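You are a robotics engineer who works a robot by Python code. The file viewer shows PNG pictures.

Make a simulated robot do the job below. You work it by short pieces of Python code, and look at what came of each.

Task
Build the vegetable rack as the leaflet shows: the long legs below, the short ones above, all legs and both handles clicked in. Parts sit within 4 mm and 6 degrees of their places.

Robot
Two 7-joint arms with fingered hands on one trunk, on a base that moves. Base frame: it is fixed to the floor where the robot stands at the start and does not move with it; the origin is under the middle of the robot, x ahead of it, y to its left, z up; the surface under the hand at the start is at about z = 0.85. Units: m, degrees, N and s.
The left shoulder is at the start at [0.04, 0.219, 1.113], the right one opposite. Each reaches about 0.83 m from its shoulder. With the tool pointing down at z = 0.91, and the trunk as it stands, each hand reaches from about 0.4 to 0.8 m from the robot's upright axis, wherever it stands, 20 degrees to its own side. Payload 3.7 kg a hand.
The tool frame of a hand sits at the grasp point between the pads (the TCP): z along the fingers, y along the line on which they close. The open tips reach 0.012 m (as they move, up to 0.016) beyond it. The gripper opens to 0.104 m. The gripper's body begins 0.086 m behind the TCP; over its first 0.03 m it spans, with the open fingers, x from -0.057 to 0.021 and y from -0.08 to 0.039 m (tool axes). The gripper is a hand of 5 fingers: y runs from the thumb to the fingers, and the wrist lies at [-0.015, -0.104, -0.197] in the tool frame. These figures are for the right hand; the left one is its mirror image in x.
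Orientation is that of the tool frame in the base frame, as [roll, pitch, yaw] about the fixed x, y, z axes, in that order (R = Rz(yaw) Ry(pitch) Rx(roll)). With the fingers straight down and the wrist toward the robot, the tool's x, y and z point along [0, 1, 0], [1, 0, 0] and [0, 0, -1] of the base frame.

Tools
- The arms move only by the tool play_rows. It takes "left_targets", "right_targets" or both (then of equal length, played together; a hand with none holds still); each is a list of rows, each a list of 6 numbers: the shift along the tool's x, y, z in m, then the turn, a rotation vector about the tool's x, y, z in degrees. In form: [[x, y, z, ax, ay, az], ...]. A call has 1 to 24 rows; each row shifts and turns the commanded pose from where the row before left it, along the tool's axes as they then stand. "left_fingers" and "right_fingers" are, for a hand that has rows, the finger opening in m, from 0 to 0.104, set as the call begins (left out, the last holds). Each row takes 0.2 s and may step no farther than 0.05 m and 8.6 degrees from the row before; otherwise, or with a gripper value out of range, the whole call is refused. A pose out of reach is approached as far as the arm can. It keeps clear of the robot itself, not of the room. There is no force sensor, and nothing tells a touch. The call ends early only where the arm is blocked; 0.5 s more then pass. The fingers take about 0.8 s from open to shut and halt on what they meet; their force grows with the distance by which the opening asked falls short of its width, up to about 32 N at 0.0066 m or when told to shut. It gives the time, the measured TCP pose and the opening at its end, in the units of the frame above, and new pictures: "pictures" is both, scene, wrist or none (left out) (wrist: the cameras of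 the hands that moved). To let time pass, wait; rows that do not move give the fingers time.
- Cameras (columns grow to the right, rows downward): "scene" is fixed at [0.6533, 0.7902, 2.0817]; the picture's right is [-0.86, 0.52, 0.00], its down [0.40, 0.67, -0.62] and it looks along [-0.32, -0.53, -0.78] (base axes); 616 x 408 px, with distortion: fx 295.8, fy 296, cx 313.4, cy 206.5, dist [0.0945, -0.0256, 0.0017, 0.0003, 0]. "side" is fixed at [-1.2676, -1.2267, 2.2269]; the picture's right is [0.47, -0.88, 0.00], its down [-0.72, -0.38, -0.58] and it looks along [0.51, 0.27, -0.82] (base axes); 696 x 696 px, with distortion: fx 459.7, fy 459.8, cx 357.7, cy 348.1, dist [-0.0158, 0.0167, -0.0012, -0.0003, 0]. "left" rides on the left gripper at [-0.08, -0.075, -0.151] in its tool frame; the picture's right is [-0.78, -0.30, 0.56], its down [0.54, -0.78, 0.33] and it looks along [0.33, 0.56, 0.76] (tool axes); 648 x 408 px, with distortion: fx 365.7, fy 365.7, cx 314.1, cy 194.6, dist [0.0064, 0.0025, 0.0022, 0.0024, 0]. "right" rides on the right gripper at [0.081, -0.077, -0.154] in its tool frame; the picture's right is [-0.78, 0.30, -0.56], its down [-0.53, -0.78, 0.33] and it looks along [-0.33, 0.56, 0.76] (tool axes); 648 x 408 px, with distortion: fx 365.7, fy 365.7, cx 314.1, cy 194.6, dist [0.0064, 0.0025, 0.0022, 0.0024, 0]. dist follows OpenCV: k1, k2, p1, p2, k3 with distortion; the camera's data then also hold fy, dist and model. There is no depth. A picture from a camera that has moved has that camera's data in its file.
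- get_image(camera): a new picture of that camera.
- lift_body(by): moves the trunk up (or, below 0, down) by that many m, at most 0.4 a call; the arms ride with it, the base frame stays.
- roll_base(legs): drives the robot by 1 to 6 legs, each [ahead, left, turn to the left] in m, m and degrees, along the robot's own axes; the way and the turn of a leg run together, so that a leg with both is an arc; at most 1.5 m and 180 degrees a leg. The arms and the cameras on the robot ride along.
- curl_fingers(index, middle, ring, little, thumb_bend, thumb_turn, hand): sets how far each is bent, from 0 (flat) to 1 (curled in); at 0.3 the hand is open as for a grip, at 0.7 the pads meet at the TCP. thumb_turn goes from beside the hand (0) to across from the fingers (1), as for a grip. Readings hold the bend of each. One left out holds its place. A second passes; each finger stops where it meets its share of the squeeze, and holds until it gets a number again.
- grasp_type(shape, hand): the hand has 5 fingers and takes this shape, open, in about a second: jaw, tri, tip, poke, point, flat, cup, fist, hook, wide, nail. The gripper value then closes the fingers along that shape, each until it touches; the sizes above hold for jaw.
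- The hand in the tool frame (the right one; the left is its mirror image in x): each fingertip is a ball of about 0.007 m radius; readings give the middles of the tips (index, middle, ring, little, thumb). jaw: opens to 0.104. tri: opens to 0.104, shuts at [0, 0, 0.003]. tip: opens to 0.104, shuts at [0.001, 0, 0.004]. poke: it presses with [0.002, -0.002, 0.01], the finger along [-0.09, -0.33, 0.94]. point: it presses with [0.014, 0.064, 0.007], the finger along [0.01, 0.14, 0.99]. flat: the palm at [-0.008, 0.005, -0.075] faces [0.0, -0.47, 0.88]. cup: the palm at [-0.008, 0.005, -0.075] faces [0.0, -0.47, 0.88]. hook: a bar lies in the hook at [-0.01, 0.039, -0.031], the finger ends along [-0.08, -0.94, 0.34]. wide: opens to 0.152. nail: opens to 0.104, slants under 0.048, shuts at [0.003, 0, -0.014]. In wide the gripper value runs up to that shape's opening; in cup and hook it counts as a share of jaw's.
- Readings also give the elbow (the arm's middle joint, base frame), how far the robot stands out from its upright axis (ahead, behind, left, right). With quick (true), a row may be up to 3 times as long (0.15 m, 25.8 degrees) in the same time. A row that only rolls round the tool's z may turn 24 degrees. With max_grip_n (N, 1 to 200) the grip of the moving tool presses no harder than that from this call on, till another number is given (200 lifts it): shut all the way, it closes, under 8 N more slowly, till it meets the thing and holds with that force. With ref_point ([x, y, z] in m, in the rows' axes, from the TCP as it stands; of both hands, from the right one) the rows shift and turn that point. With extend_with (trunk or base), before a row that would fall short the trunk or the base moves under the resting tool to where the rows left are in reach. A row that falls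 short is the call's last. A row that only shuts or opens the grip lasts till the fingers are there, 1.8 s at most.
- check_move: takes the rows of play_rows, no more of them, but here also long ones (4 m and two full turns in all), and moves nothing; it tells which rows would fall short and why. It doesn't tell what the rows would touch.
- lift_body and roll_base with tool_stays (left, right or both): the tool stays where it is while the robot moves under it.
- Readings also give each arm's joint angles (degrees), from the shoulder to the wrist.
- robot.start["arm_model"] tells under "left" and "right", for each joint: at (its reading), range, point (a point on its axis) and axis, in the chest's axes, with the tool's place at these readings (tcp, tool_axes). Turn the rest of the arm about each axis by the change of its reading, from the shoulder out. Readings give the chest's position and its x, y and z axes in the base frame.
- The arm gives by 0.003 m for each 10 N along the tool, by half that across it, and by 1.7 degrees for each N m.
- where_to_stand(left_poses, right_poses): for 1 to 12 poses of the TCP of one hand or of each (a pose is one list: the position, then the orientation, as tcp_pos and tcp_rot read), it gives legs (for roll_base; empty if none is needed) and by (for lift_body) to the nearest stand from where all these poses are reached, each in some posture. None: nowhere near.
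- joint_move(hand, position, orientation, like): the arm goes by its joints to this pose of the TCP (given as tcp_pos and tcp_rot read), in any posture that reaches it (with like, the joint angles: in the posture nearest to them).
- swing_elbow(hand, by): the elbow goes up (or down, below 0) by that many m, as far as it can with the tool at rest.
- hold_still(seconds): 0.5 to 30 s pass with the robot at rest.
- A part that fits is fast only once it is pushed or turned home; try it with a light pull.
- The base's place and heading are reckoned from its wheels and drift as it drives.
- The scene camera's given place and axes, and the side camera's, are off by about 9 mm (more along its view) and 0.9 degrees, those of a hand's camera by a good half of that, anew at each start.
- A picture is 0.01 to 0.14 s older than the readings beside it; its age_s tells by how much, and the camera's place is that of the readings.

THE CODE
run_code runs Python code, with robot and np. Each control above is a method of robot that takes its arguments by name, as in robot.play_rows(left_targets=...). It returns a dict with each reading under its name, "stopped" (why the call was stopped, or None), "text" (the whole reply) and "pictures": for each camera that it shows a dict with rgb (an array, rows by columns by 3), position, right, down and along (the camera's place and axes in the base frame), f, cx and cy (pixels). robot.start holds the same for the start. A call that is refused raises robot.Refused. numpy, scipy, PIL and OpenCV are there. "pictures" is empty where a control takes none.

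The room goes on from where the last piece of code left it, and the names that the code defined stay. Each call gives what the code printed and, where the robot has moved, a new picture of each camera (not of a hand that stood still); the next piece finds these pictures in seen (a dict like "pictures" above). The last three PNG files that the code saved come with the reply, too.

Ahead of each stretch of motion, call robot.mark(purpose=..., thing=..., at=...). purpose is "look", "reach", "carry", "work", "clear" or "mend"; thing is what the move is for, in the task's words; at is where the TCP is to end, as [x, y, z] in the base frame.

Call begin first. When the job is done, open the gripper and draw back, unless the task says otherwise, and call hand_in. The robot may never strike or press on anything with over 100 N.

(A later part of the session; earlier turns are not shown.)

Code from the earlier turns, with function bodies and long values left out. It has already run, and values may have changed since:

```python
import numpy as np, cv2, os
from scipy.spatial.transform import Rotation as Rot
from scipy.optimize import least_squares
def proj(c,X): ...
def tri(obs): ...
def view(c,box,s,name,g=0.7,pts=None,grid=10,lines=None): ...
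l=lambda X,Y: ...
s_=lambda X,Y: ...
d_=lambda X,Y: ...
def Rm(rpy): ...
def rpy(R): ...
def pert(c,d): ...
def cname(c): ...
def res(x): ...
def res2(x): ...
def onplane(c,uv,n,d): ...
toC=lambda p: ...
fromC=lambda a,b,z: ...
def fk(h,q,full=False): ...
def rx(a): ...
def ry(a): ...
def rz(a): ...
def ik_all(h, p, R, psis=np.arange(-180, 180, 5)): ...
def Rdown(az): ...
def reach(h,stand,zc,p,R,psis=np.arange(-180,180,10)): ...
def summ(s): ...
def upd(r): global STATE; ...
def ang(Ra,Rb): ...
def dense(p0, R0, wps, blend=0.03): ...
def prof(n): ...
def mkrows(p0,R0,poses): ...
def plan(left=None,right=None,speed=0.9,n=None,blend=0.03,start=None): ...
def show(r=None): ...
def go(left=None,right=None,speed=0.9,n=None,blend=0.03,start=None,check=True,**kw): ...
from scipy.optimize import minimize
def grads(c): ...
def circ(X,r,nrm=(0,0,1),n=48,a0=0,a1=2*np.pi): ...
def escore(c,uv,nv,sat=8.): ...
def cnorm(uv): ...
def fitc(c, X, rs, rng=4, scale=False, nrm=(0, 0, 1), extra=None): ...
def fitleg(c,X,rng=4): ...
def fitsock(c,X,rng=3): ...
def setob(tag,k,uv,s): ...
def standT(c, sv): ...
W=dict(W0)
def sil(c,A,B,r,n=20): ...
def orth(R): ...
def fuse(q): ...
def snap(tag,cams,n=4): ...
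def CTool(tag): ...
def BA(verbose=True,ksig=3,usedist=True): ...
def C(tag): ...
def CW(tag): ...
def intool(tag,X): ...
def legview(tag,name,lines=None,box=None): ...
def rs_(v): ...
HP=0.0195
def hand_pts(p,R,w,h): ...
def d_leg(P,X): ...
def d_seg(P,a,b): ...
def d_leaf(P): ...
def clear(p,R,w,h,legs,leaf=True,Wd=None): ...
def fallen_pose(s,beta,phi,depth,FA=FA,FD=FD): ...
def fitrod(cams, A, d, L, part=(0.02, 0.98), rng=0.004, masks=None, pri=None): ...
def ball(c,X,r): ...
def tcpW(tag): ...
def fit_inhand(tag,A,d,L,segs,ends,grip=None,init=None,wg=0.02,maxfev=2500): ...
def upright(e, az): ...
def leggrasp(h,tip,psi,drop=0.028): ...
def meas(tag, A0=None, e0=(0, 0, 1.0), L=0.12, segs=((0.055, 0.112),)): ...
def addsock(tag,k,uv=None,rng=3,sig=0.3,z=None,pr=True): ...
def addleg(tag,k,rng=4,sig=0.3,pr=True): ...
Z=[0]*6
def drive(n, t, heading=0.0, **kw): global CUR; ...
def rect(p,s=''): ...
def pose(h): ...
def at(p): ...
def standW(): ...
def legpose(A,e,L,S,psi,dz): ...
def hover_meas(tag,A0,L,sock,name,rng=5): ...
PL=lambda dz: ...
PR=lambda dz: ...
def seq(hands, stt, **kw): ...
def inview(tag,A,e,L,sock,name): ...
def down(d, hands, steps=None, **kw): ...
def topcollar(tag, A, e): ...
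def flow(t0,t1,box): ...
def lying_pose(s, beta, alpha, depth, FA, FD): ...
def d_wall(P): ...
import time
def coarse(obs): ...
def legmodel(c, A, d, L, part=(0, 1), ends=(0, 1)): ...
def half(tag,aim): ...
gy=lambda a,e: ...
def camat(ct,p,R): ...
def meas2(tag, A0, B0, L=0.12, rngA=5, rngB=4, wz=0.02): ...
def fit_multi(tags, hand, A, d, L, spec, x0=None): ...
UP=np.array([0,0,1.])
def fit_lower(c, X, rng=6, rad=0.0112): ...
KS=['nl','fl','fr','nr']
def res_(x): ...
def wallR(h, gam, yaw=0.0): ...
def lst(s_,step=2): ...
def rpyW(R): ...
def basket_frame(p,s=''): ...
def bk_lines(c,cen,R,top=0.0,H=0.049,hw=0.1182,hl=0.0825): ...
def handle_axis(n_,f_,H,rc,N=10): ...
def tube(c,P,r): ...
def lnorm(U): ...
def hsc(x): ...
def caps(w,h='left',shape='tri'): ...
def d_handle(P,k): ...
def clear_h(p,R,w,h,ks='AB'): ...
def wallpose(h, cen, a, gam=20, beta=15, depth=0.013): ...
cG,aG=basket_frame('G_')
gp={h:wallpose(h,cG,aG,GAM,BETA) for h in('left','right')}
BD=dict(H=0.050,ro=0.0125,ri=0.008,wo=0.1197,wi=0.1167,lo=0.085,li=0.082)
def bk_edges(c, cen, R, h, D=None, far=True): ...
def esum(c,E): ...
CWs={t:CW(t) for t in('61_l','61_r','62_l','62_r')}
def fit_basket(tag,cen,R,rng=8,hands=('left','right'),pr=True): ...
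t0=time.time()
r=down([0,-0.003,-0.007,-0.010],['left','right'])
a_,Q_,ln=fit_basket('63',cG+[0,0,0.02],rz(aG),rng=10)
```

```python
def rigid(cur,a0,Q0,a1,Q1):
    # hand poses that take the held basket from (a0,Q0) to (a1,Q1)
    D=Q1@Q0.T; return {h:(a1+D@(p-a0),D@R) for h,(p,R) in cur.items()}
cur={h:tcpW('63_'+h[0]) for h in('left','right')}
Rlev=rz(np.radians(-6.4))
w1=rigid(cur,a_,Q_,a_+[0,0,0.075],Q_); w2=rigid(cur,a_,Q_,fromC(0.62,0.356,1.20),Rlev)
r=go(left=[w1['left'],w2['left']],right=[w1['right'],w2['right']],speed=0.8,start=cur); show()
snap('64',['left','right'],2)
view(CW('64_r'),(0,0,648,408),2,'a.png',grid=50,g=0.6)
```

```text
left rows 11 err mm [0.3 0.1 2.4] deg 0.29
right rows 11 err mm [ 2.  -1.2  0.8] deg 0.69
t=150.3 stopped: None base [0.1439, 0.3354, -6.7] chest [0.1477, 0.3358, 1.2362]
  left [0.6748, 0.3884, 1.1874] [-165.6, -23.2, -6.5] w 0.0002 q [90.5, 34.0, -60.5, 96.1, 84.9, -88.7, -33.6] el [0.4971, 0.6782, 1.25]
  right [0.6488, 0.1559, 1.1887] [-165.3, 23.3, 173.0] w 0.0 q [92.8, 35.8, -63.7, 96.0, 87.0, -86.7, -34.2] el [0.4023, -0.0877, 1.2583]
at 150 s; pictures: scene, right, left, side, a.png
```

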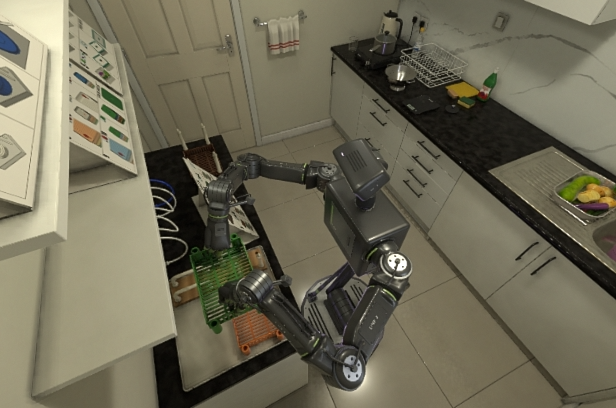

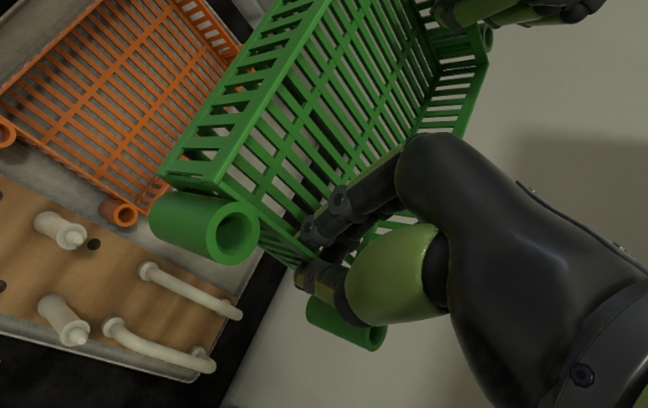

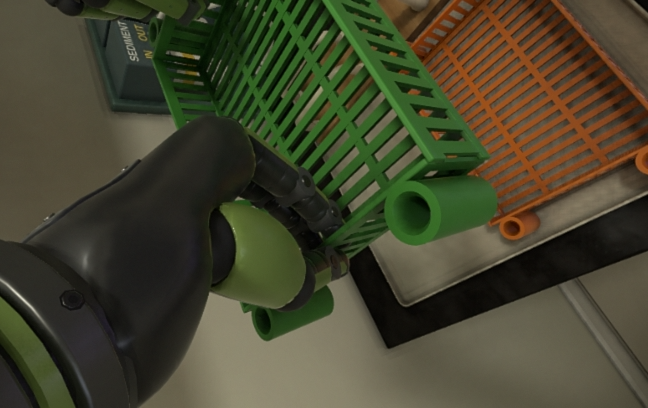

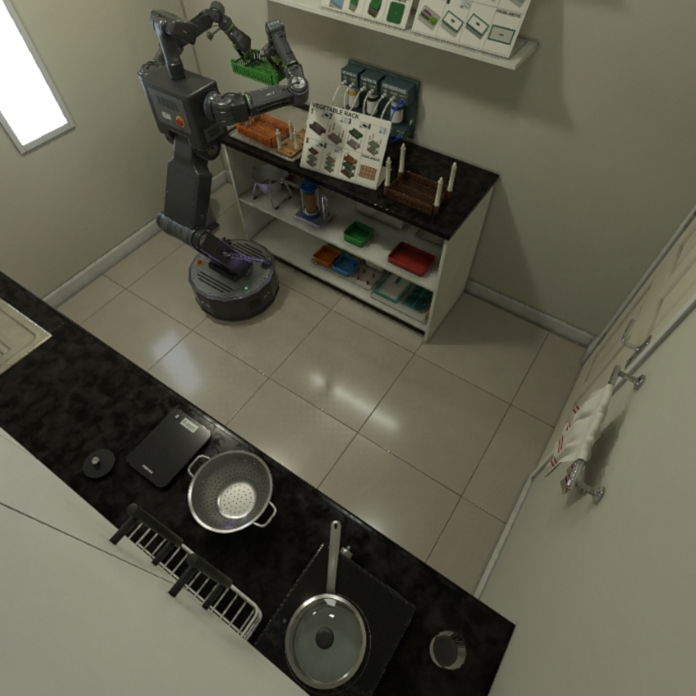

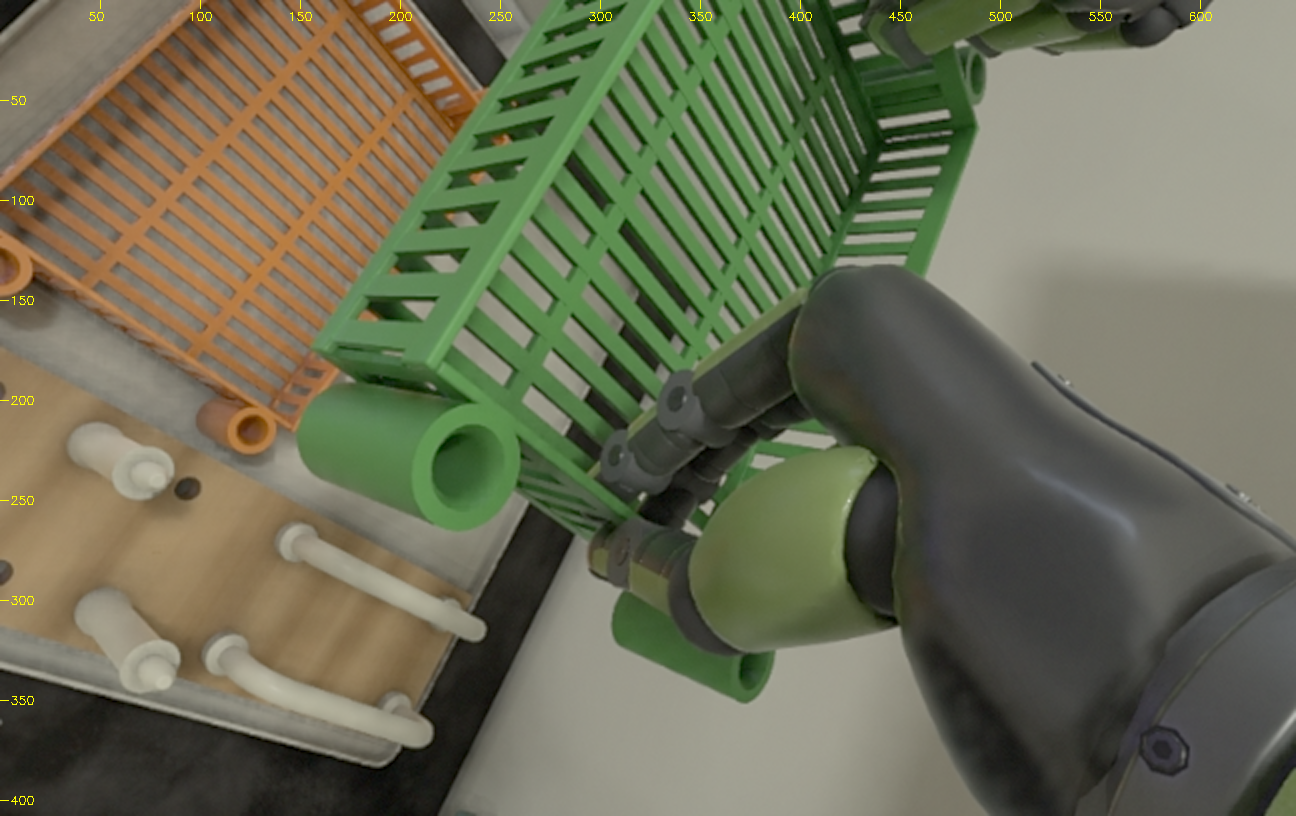

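```python
robot.mark(purpose='carry',thing='green basket onto the long legs',at=at(fromC(0.571,-0.69,1.056)))
r=drive(0.05,-0.592); show()
snap('65',['left','right','scene','side'],3)
for tg,nm in(('65_r','a.png'),('65_l','b.png')):
    c=CW(tg); view(c,(0,0,648,408),2,nm,grid=50,lines=[proj(c,circ(W['T'+k]-[0,0,HP],0.0112,UP)) for k in KS],g=0.6)
    print(tg,{k:proj(c,W['T'+k])[0].round() for k in KS})
```

```text
drove [-0.051 -0.949] -0.1 now [ 0.061 -0.551  0.   ] -5.3 None
t=155.8 stopped: None base [-0.0006, -0.554, -5.3] chest [0.0035, -0.5591, 1.2351]
  left [0.5294, -0.4953, 1.1876] [-165.6, -23.1, -5.0] w 0.0002 q [90.4, 34.0, -60.5, 96.2, 85.0, -88.7, -33.5] el [0.3454, -0.2082, 1.2491]
  right [0.509, -0.7262, 1.1881] [-164.9, 23.1, 174.7] w 0.0 q [92.9, 35.6, -63.8, 95.8, 87.1, -86.9, -34.3] el [0.2716, -0.9751, 1.2593]
65_r {'nl': array([251., -29.]), 'fl': array([324.,  83.]), 'fr': array([191., 301.]), 'nr': array([ 38., 222.])}
65_l {'nl': array([527., 140.]), 'fl': array([397., 224.]), 'fr': array([291.,  26.]), 'nr': array([362., -88.])}
at 156 s; pictures: scene, right, left, side, a.png, b.png
```

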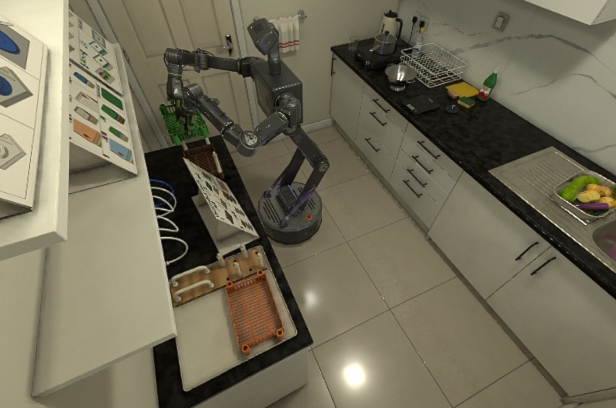

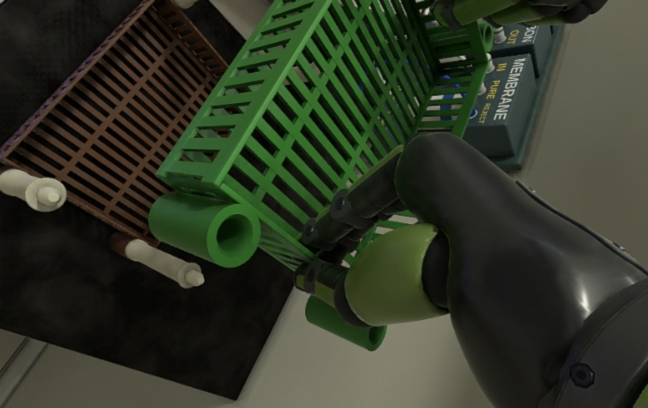

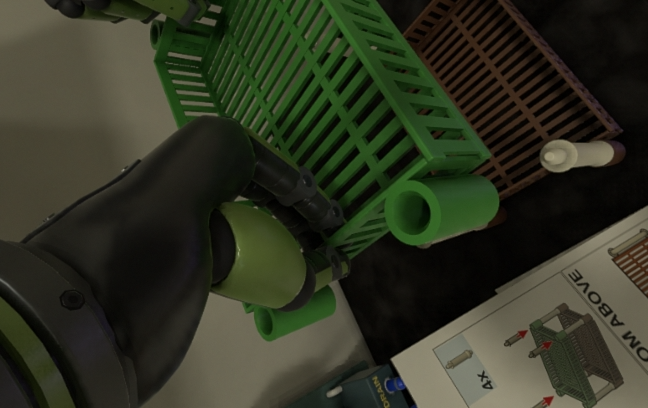

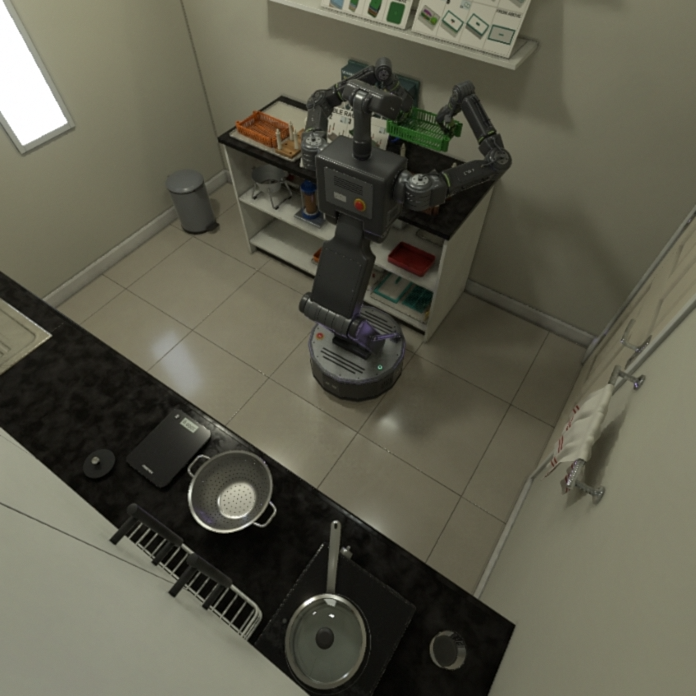

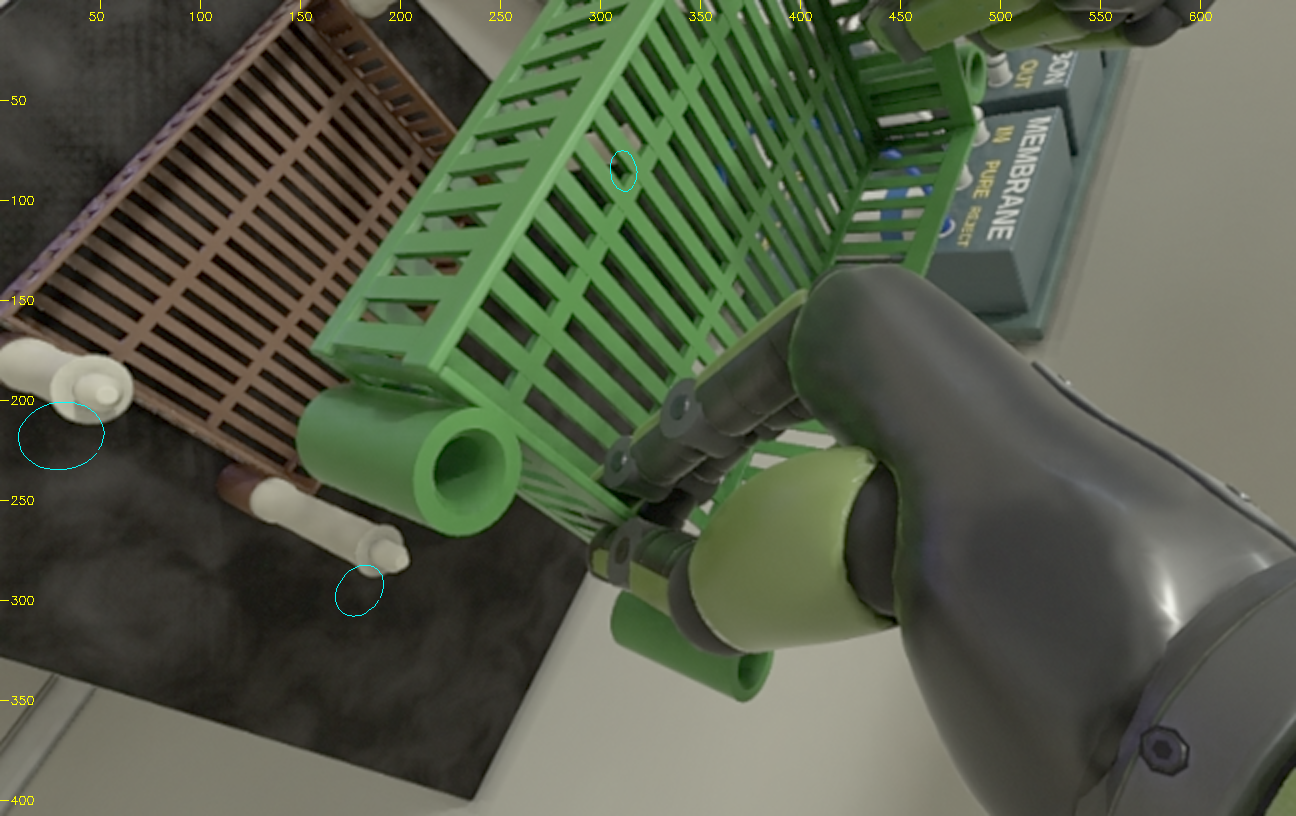

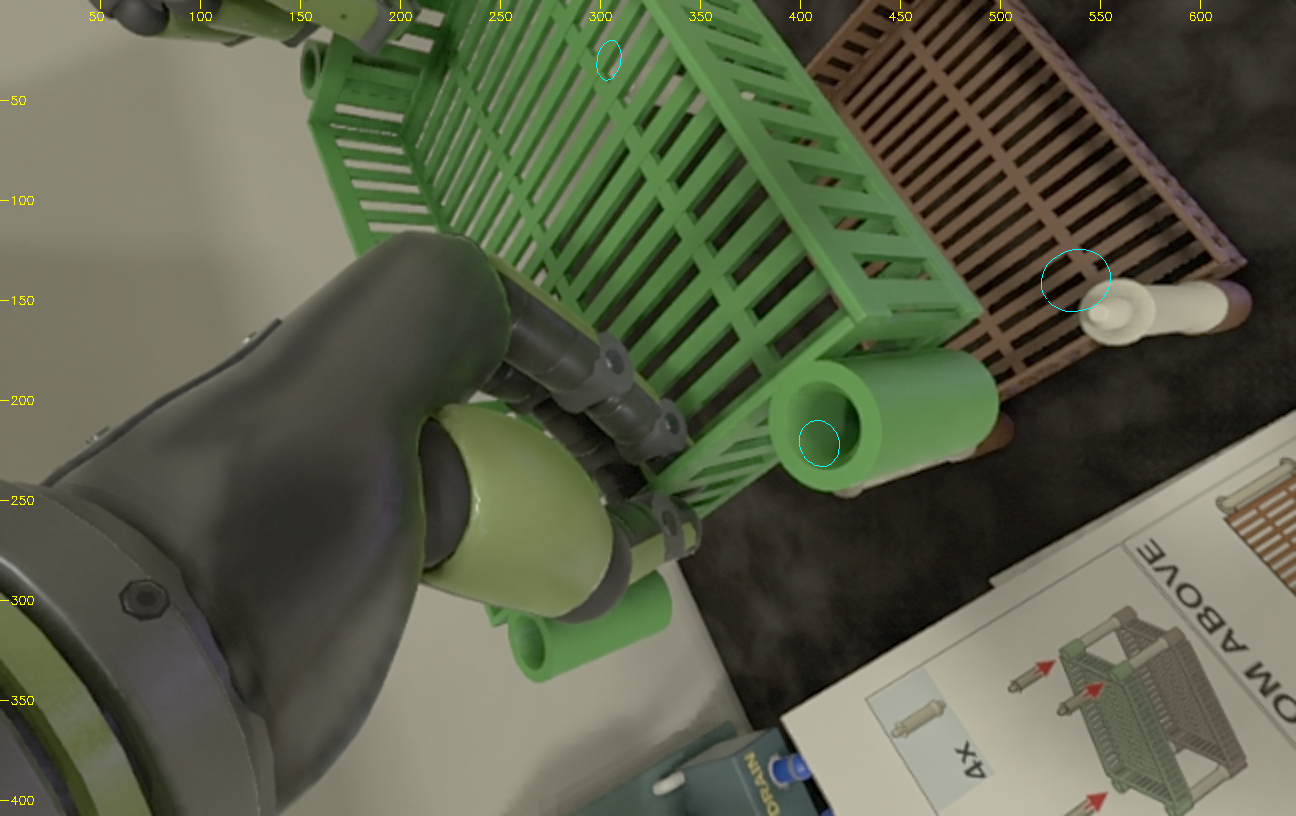

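```python
a64={h:tcpW('63_'+h[0]) for h in('left','right')}
BIN={h:(R.T@(a_-p),R.T@Q_) for h,(p,R) in a64.items()}   # basket in each tool frame
coarse([('65_r','Tnr',(52.5,197)),('65_r','Tfr',(201,280.5)),('65_l','Tnl',(548,157))])
lr=addleg('65_r','Tnr',rng=3)+addleg('65_r','Tfr',rng=3); ll=addleg('65_l','Tnl',rng=3)
_=BA(ksig=5)
_bk=bk_edges
def bk_edges(c,cen,R,h,D=None,far=True):
    out=_bk(c,cen,R,h,D,far); D=BD; sg=1 if h=='left' else -1; up=R[:,2]; S_=cen+R@np.array([0.065,sg*0.131,0])
    U=proj(c,circ(S_-up*D['H'],D['ro'],up)); V=U-U.mean(0); d=np.array([sg*0.8,0.6]); m=V@d>0.5*np.linalg.norm(V,axis=1); out.append(('fH',U[m],cnorm(U)[m],1.))
    U=proj(c,circ(S_,D['ro'],up)); V=U-U.mean(0); d=np.array([-sg*0.7,0.7]); m=V@d>0.2*np.linalg.norm(V,axis=1); out.append(('fr',U[m],cnorm(U)[m],1.))
    l_=max(sil(c,S_-up*0.003,S_-up*(D['H']-0.003),D['ro']),key=lambda l:l[:,1].mean()); out.append(('fs',l_,lnorm(l_),1.))
    return out
def bk_guess(tag):
    g=[(p+R@BIN[h][0],R@BIN[h][1]) for h in('left','right') for p,R in [tcpW(tag+'_'+h[0])]]
    return (g[0][0]+g[1][0])/2,orth(g[0][1]+g[1][1])
def fit_basket(tag,cen,R,rng=8,hands=('left','right'),pr=True,pits=(-1.5,0,1.5)):
    cs={h:CW(tag+'_'+h[0]) for h in hands}; uv={}
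    for h,c in cs.items():
        S_=cen+R@np.array([-0.065,0.131*(1 if h=='left' else -1),0]); uv[h]=fitc(c,S_,[0.0084,0.0125],rng=rng)['uv']
    def par(x): return cen+x[:3]*0.001,Rot.from_rotvec(x[3:6]*np.array([0.006,0.012,0.006])).as_matrix()@R
    def r0(x,pit):
        a,Q=par(x); return np.r_[np.concatenate([proj(c,a+Q@np.array([-0.065,0.131*(1 if h=='left' else -1),0]))[0]-uv[h] for h,c in cs.items()])/0.5,x/3,(x[4]-pit)/0.2]
    def sc(x):
        a,Q=par(x); s=0
        for i,(h,c) in enumerate(cs.items()):
            o=x[6+3*i:9+3*i] if len(x)>6 else np.zeros(3)
            s+=esum(c,bk_edges(c,a+o*0.001,Q,h))-0.3*(o@o)
        return -s
    b=[]
    for pit in pits:
        o=minimize(sc,least_squares(r0,np.zeros(6),args=(pit,)).x,method='BFGS',options=dict(eps=0.02,gtol=0.05,maxiter=12)); b.append((o.fun,tuple(o.x)))
    o=minimize(sc,np.r_[min(b)[1],np.zeros(3*len(cs))],method='BFGS',options=dict(eps=0.02,gtol=0.03,maxiter=25)); a,Q=par(o.x)
    if pr: print(tag,'basket',toC(a).round(4),'roll,pitch,yaw',np.round(Rot.from_matrix(rz(np.radians(6.4))@Q).as_euler('xyz',degrees=True),2),'score %.1f'%-o.fun,'cam off',o.x[6:].round(1))
    return a,Q,{h:[e[1] for e in bk_edges(c,a+o.x[6+3*i:9+3*i]*0.001,Q,h)] for i,(h,c) in enumerate(cs.items())}
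a_,Q_,ln=fit_basket('65',*bk_guess('65'))
cT,aT=basket_frame('T'); print(toC(cT),np.degrees(aT)+6.4)
view(CW('65_r'),(0,0,500,400),2,'a.png',grid=20,g=0.6,lines=ln['right']+lr); view(CW('65_l'),(140,0,640,400),2,'b.png',grid=20,g=0.6,lines=ln['left']+ll)
```

```text
stand [ 0.0035 -0.008   0.0014] 0.08 rms 0.4
65_r Tnr [0.3 0.4] 2.12
65_r Tfr [ 0.6 -0.4] 1.91
65_l Tnl [ 0.7 -0.5] 2.08
left [ -5.    4.6 -16.2] [-0.18 -0.53 -0.24] +- [0.3 0.3 0.4] [0.05 0.05 0.07]
right [ -2.1  -0.9 -13. ] [0.17 0.3  0.17] +- [0.4 0.4 0.4] [0.06 0.06 0.07]
0_r 3 rms 0.48 worst br_nl [-0.9 -0.8] pose noise [0. 0. 0.] [-0.01 -0.    0.01]
65_r 2 rms 0.02 worst Tfr [-0.  0.] pose noise [ 0.1 -0.  -0. ] [-0.   -0.01 -0.01]
65_l 1 rms 0.01 worst Tnl [ 0. -0.] pose noise [-0.  0. -0.] [ 0.    0.01 -0.  ]
65 basket [ 0.5866 -0.5557  1.2015] roll,pitch,yaw [0.35 0.36 1.72] score 47.5 cam off [ 0.1  0.   0.2 -0.2 -0.  -0.1]
[ 0.5712 -0.5727  1.0402] -0.4058634650968669
at 156 s; pictures: a.png, b.png
```

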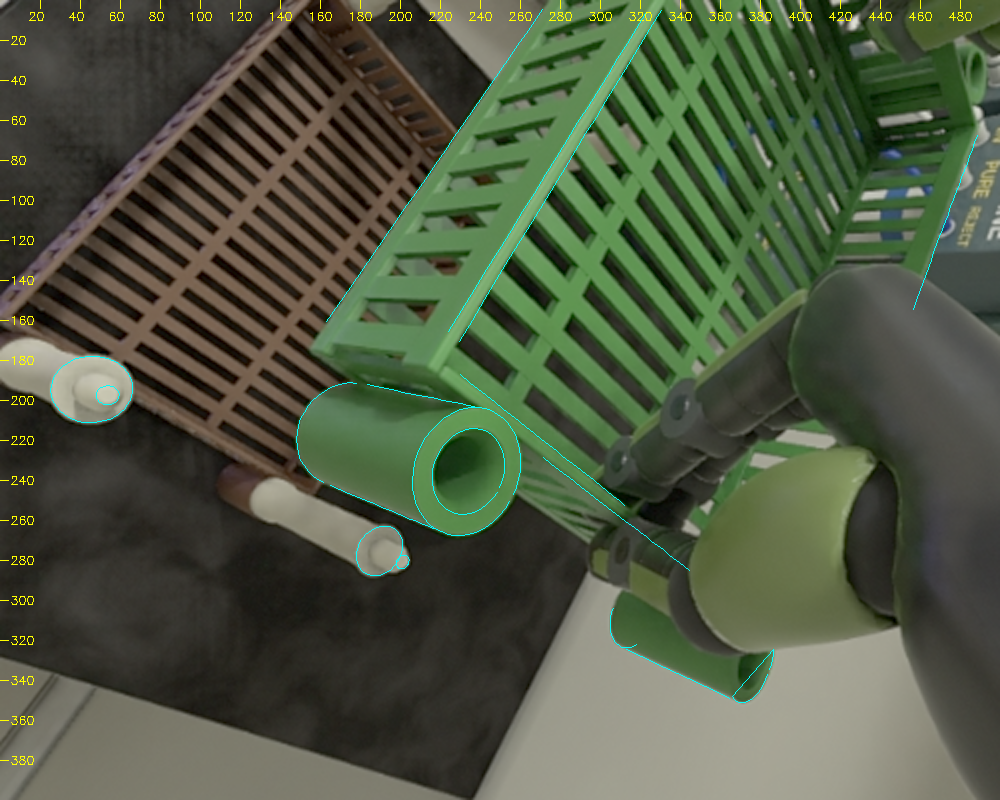

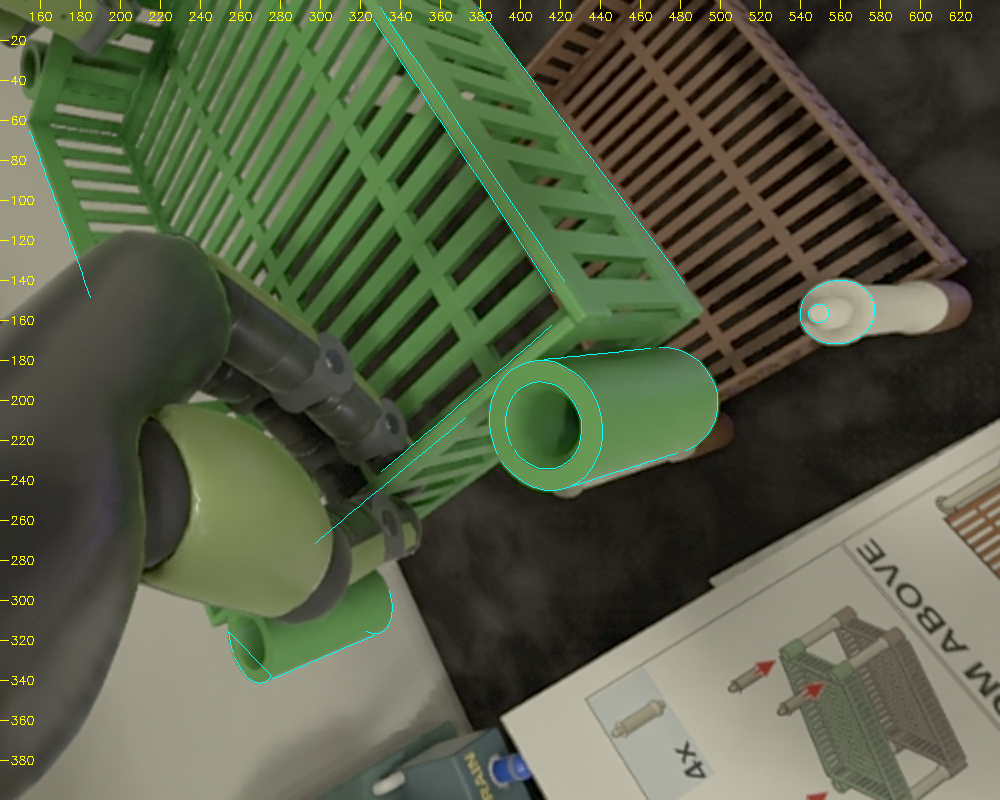

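```python
def setBIN(tag,a,Q):
    global BIN
    BIN={h:(R.T@(a-p),R.T@Q) for h in('left','right') for p,R in [tcpW(tag+'_'+h[0])]}
def hands_for(a,Q): return {h:(a-Q@BIN[h][1].T@BIN[h][0],Q@BIN[h][1].T) for h in BIN}
setBIN('65',a_,Q_)
seatG=cT+[0,0,BD['H']-HP]
tg_=hands_for(seatG,rz(aT)); print(clear(*tg_['left'],0.03,'left',['Tfl']),summ(reach('left',standW(),1.235,*tg_['left'])))
aim=hands_for(seatG+[0,0,HP+0.02],rz(aT)); cur={h:tcpW('65_'+h[0]) for h in BIN}
r=go(left=[aim['left']],right=[aim['right']],n=5,start=cur)
snap('66',['left','right'],3)
lr=addleg('66_r','Tnr',rng=4)+addleg('66_r','Tfr',rng=4); ll=addleg('66_l','Tnl',rng=4)+addleg('66_l','Tfl',rng=4)
_=BA(ksig=5)
a_,Q_,ln=fit_basket('66',*bk_guess('66'),rng=5)
def sock_off(a,Q,p='T'):
    for k,(x,y) in dict(nl=(-1,1),fl=(1,1),fr=(1,-1),nr=(-1,-1)).items(): print(k,((toC(a+Q@np.array([0.065*x,0.131*y,-BD['H']]))-toC(W[p+k]))*1000).round(1),end='  ')
    print()
sock_off(a_,Q_)
view(CW('66_r'),(60,120,420,400),3,'a.png',grid=20,g=0.6,lines=ln['right']+lr); view(CW('66_l'),(230,110,590,390),3,'b.png',grid=20,g=0.6,lines=ln['left']+ll)
```

```text
{'Tfl': '53m', 'leaf': '64t'} psi80 m40 q[ 83  38 -77 104  78 -69 -31]
left rows 5 err mm [-0.  -1.5 -1.9] deg 0.20
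right rows 5 err mm [-0.9 -2.6 -0.5] deg 0.47
66_r Tnr [-1.5 -1.6] 1.14
66_r Tfr [-0.8 -1.3] 1.69
66_l Tnl [ 1.8 -0.7] 1.35
66_l Tfl [ 0.7 -0.6] 1.64
left [ -5.    4.6 -16.2] [-0.18 -0.52 -0.23] +- [0.3 0.3 0.4] [0.05 0.05 0.07]
right [ -2.   -0.8 -13.1] [0.17 0.29 0.18] +- [0.4 0.4 0.4] [0.06 0.06 0.07]
0_r 3 rms 0.48 worst br_nl [-0.9 -0.8] pose noise [0. 0. 0.] [-0.01 -0.    0.01]
65_r 2 rms 0.03 worst Tnr [-0. -0.] pose noise [-0.3  0.1 -0.1] [0.01 0.03 0.01]
65_l 1 rms 0.05 worst Tnl [ 0.1 -0. ] pose noise [-0.3  0.1 -0.1] [ 0.02  0.04 -0.  ]
66_r 2 rms 0.07 worst Tfr [-0.   0.1] pose noise [ 0.3 -0.2  0.2] [-0.01 -0.03 -0.04]
66_l 2 rms 0.06 worst Tfl [0.1 0.1] pose noise [ 0.3 -0.   0.1] [-0.   -0.02  0.02]
66 basket [ 0.5719 -0.5746  1.1085] roll,pitch,yaw [-0.11  0.14 -0.88] score 48.1 cam off [ 0.  -0.  -0.1 -0.  -0.   0.1]
nl [ 1.7 -1.5 19.1]  fl [ 1.6 -2.7 18.7]  fr [-0.4 -2.7 18.9]  nr [-0.4 -1.5 19.4]
at 157 s; pictures: scene, right, left, side, a.png, b.png
```

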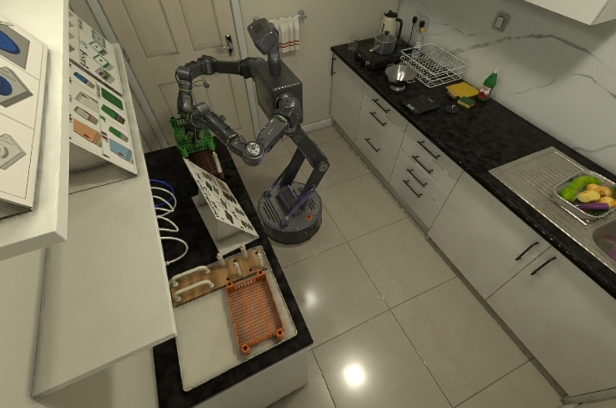

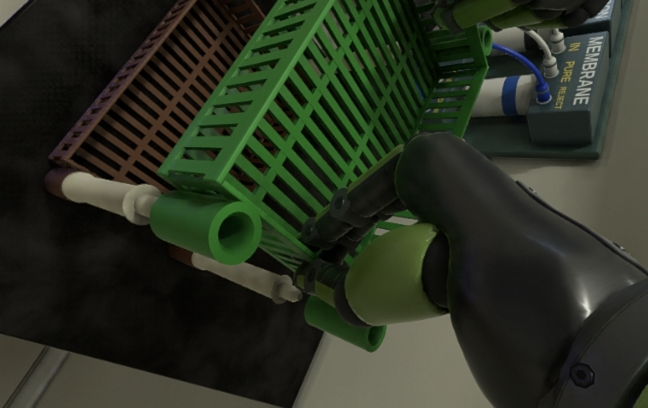

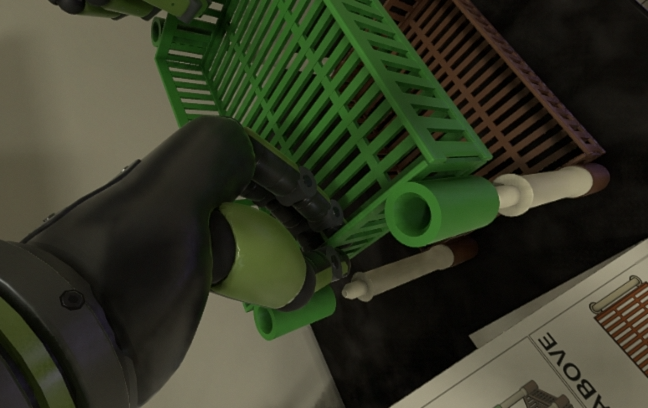

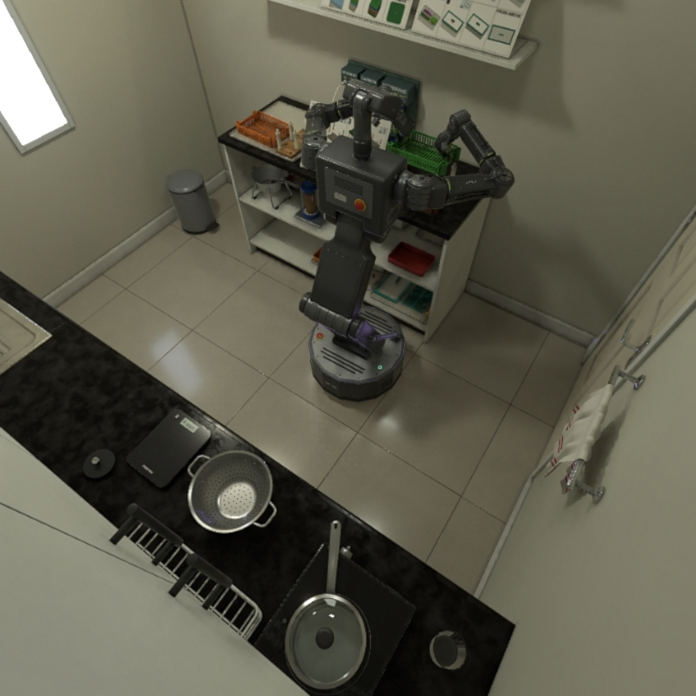

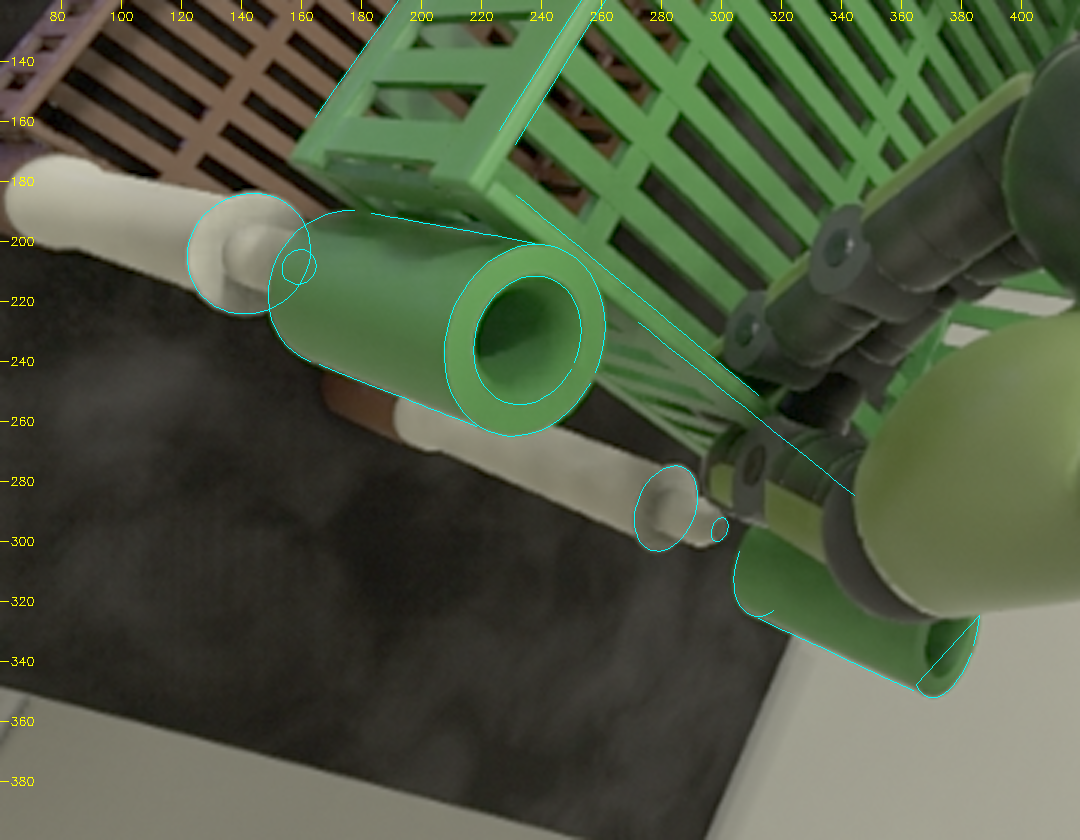

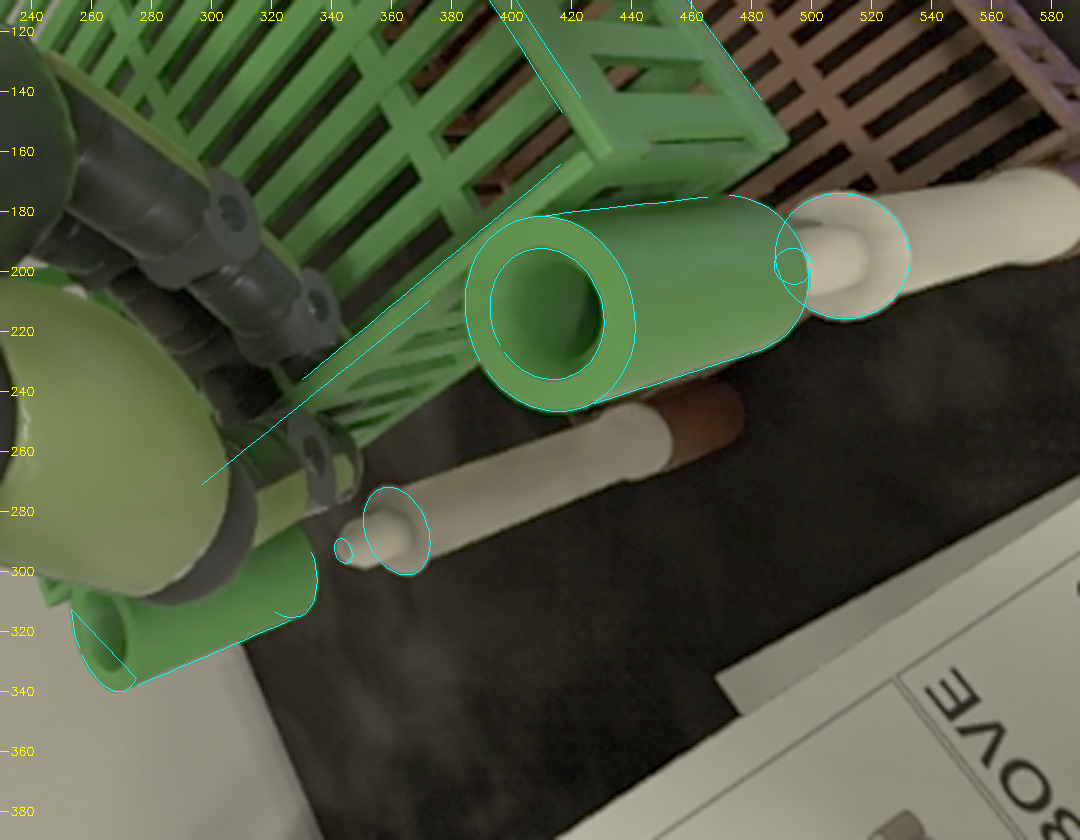

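```python
cT,aT=basket_frame('T'); seatG=cT+[0,0,BD['H']-HP]
stt={h:half('66_'+h[0],aim[h]) for h in BIN}; setBIN('66',a_,Q_)
PS=[hands_for(seatG+[0,0,dz],rz(aT)) for dz in(0.034,0.026,0.020,0.015,0.010,0.005)]
r=seq({h:[p[h] for p in PS] for h in BIN},stt)
snap('67',['left','right'],3)
a_,Q_,ln=fit_basket('67',*bk_guess('67'),rng=5); sock_off(a_,Q_)
lg=lambda tg,ks:[proj(CW(tg),circ(W['T'+k]-[0,0,HP],0.0112,UP)) for k in ks]+[proj(CW(tg),circ(W['T'+k]-[0,0,0.1395],0.0112,UP)) for k in ks]
view(CW('67_r'),(60,120,420,400),3,'a.png',grid=20,g=0.6,lines=lg('67_r',['nr','fr'])); view(CW('67_l'),(230,110,590,390),3,'b.png',grid=20,g=0.6,lines=lg('67_l',['nl','fl']))
```

```text
left short of the aim, mm [-1.4  0.2 -0.1] deg 0.14 [[-0.0097, 0.004, 0.0041], [0.008, 0.0052, 0.0038]] [-0.0015, -0.0081, 0.0033]
right short of the aim, mm [ 0.4 -2.2 -0.8] deg 0.15 [[0.009, 0.0035, 0.0047], [-0.009, 0.0056, 0.0038]] [0.0007, -0.0074, 0.0026]
67 basket [ 0.5708 -0.5733  1.0732] roll,pitch,yaw [-0.41  0.09  0.29] score 45.5 cam off [-0.1  0.4  0.6  0.1 -0.5 -0.7]
nl [ -2.   -1.7 -16.9]  fl [ -2.1  -0.2 -17.2]  fr [  1.2  -0.2 -15.7]  nr [  1.2  -1.7 -15.3]
at 159 s; pictures: scene, right, left, side, a.png, b.png
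```

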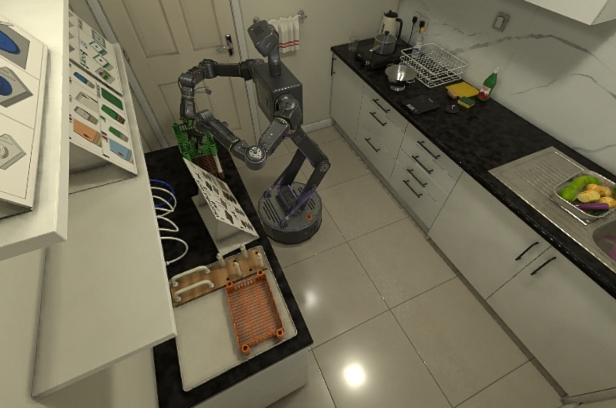

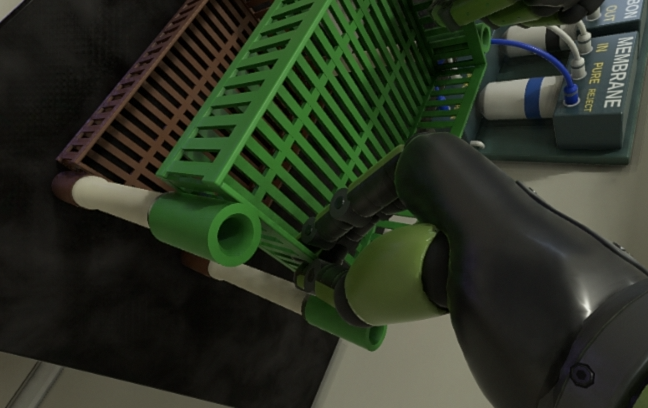

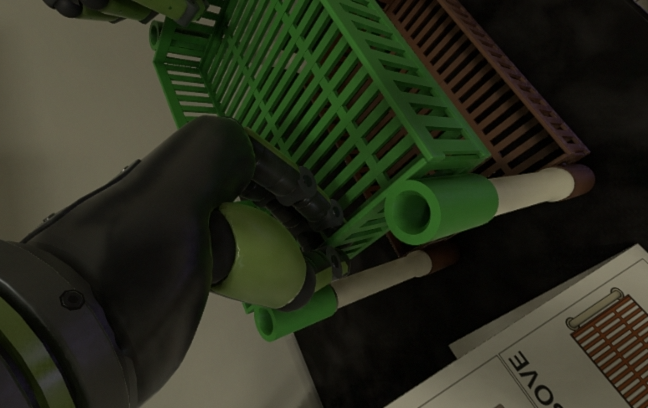

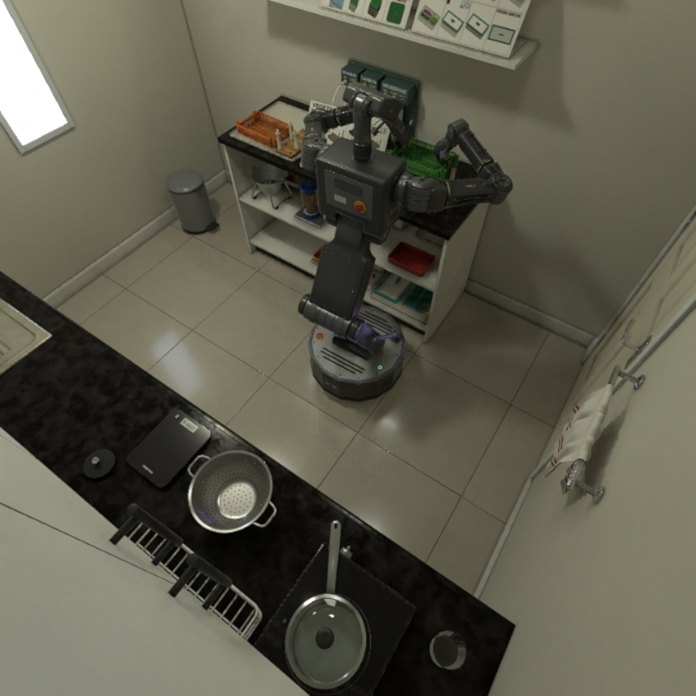

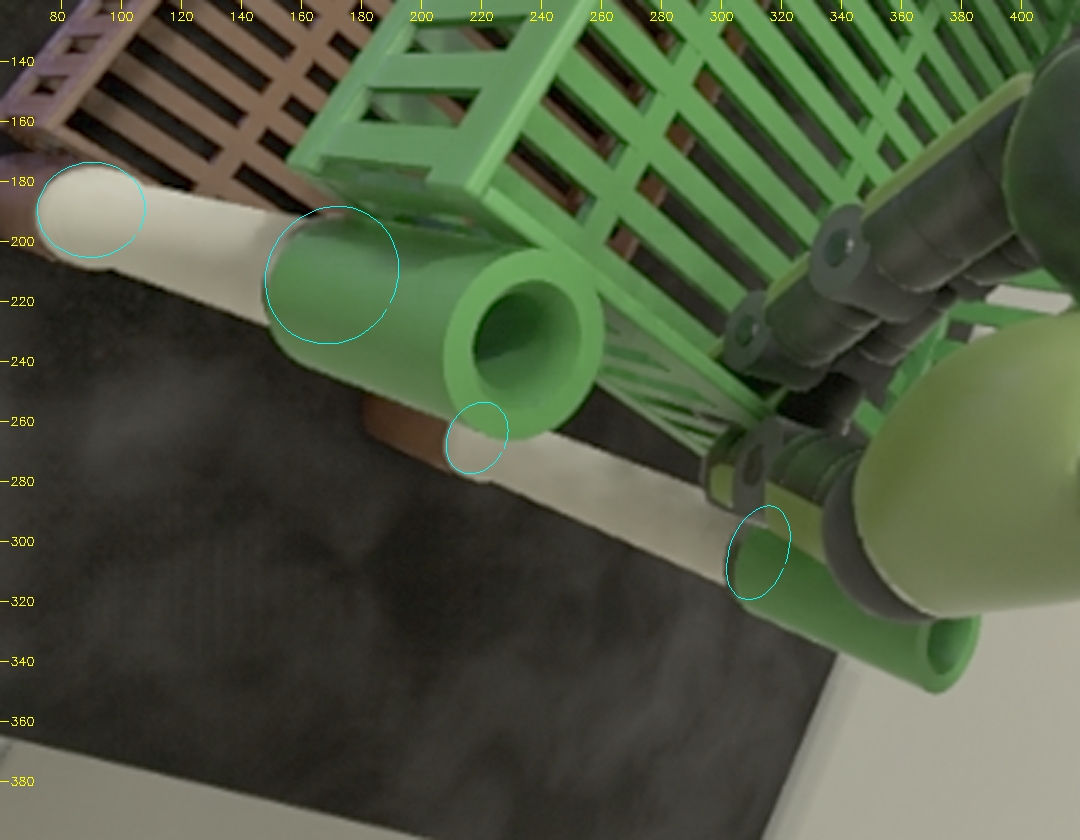

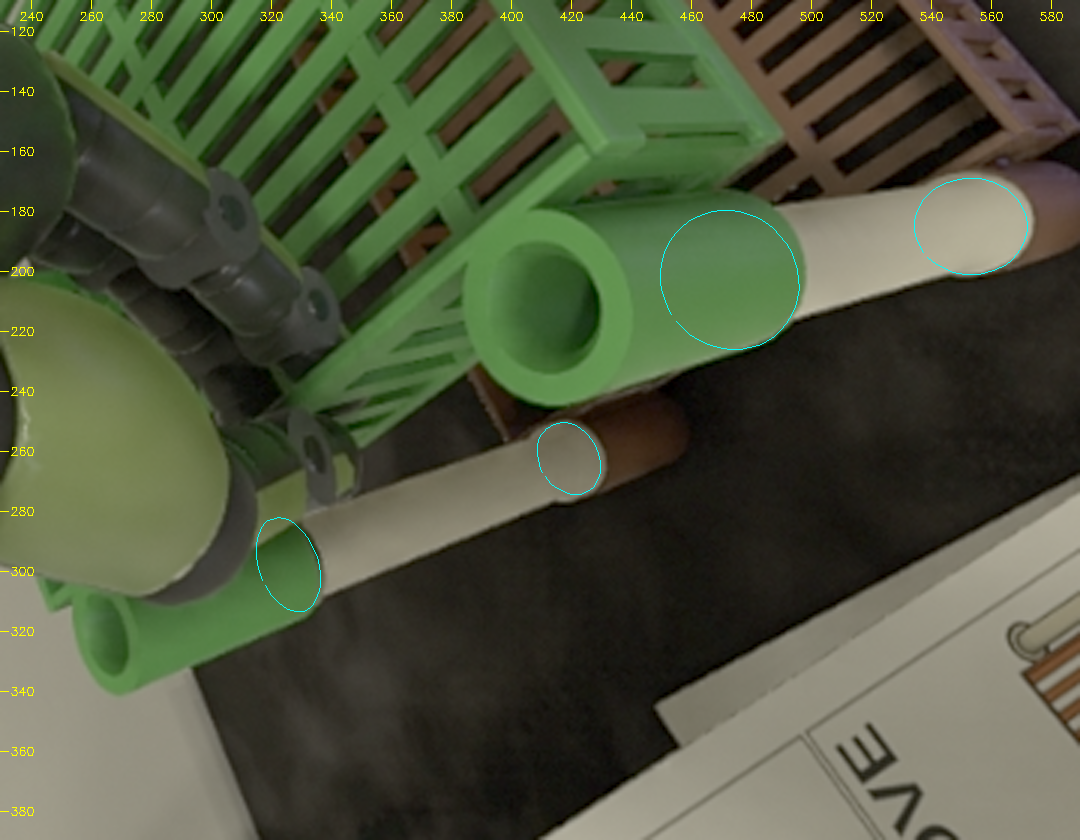

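```python
def press(spec,fr=(0.25,0.5,0.7,0.87,1.0,1.0),**kw):
    # spec: hand -> (free way down in m, force in N); the shift follows the arm's give so that the force is vertical
    rows={}; D={}
    for h,(free,F) in spec.items():
        R=pose(h)[1]; dn=np.array([0,0,-1.]); d=0.00015*F*(dn+R[:,2]*(R[:,2]@dn)); tot=free+np.linalg.norm(d)*np.sign(F); P=[]
        for f in fr:
            s=f*tot; P.append(dn*min(s,free)+d*max(0,s-free)/max(np.linalg.norm(d),1e-9) if F>0 and free>=0 else (dn*free+d)*f)
        P=np.diff(np.vstack([np.zeros(3),P]),axis=0); rows[h+'_targets']=[[float(a) for a in R.T@p]+[0,0,0] for p in P]; D[h]=P.sum(0)
    z0={h:pose(h)[0] for h in spec}; r=upd(robot.play_rows(**rows,**kw))
    if r['stopped']: print('STOPPED',r['stopped'])
    for h in spec: print(h,'asked',(toC(D[h])*1000).round(1),'moved',(toC(pose(h)[0]-z0[h])*1000).round(1),r[h+'_fingertips'][:2],r[h+'_fingertips'][4])
    return r
robot.mark(purpose='work',thing='green basket: press until it clicks',at=at(hands_for(seatG,rz(aT))['right'][0]))
setBIN('67',a_,Q_)
r=press({'left':(0.003,36),'right':(0.004,36)})
snap('68',['left','right'],3)
a_,Q_,ln=fit_basket('68',*bk_guess('68'),rng=10,pits=(-3,-1.5,0,1.5,3)); sock_off(a_,Q_)
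for h in BIN: print(h,(tcpW('68_'+h[0])[0]-tcpW('67_'+h[0])[0])*1000)
view(CW('68_r'),(60,120,420,400),3,'a.png',grid=20,g=0.6,lines=lg('68_r',['nr','fr'])); view(CW('68_l'),(230,110,590,390),3,'b.png',grid=20,g=0.6,lines=lg('68_l',['nl','fl']))
```

```text
left asked [  1.9   1.2 -12.7] moved [ 0.3 -0.9 -6.3] [[-0.0097, 0.004, 0.0041], [0.0085, 0.0037, 0.0023]] [0.0, -0.0081, 0.0038]
right asked [  1.8  -1.2 -13.6] moved [ 0.2  1.  -4. ] [[0.0089, 0.0035, 0.0043], [-0.0072, 0.0049, 0.0033]] [0.0007, -0.0074, 0.0026]
68 basket [ 0.5711 -0.5731  1.0701] roll,pitch,yaw [-0.1  -0.03  0.3 ] score 47.4 cam off [-0.1 -0.1 -0.2  0.2  0.1  0.1]
nl [ -1.6  -1.3 -19.4]  fl [ -1.7   0.2 -19.4]  fr [  1.6   0.2 -19.3]  nr [  1.6  -1.3 -19.2]  
left [ 0.5409 -0.8624 -4.9868]
right [ 0.7739  1.1374 -4.149 ]
at 160 s; pictures: scene, right, left, side, a.png, b.png
```

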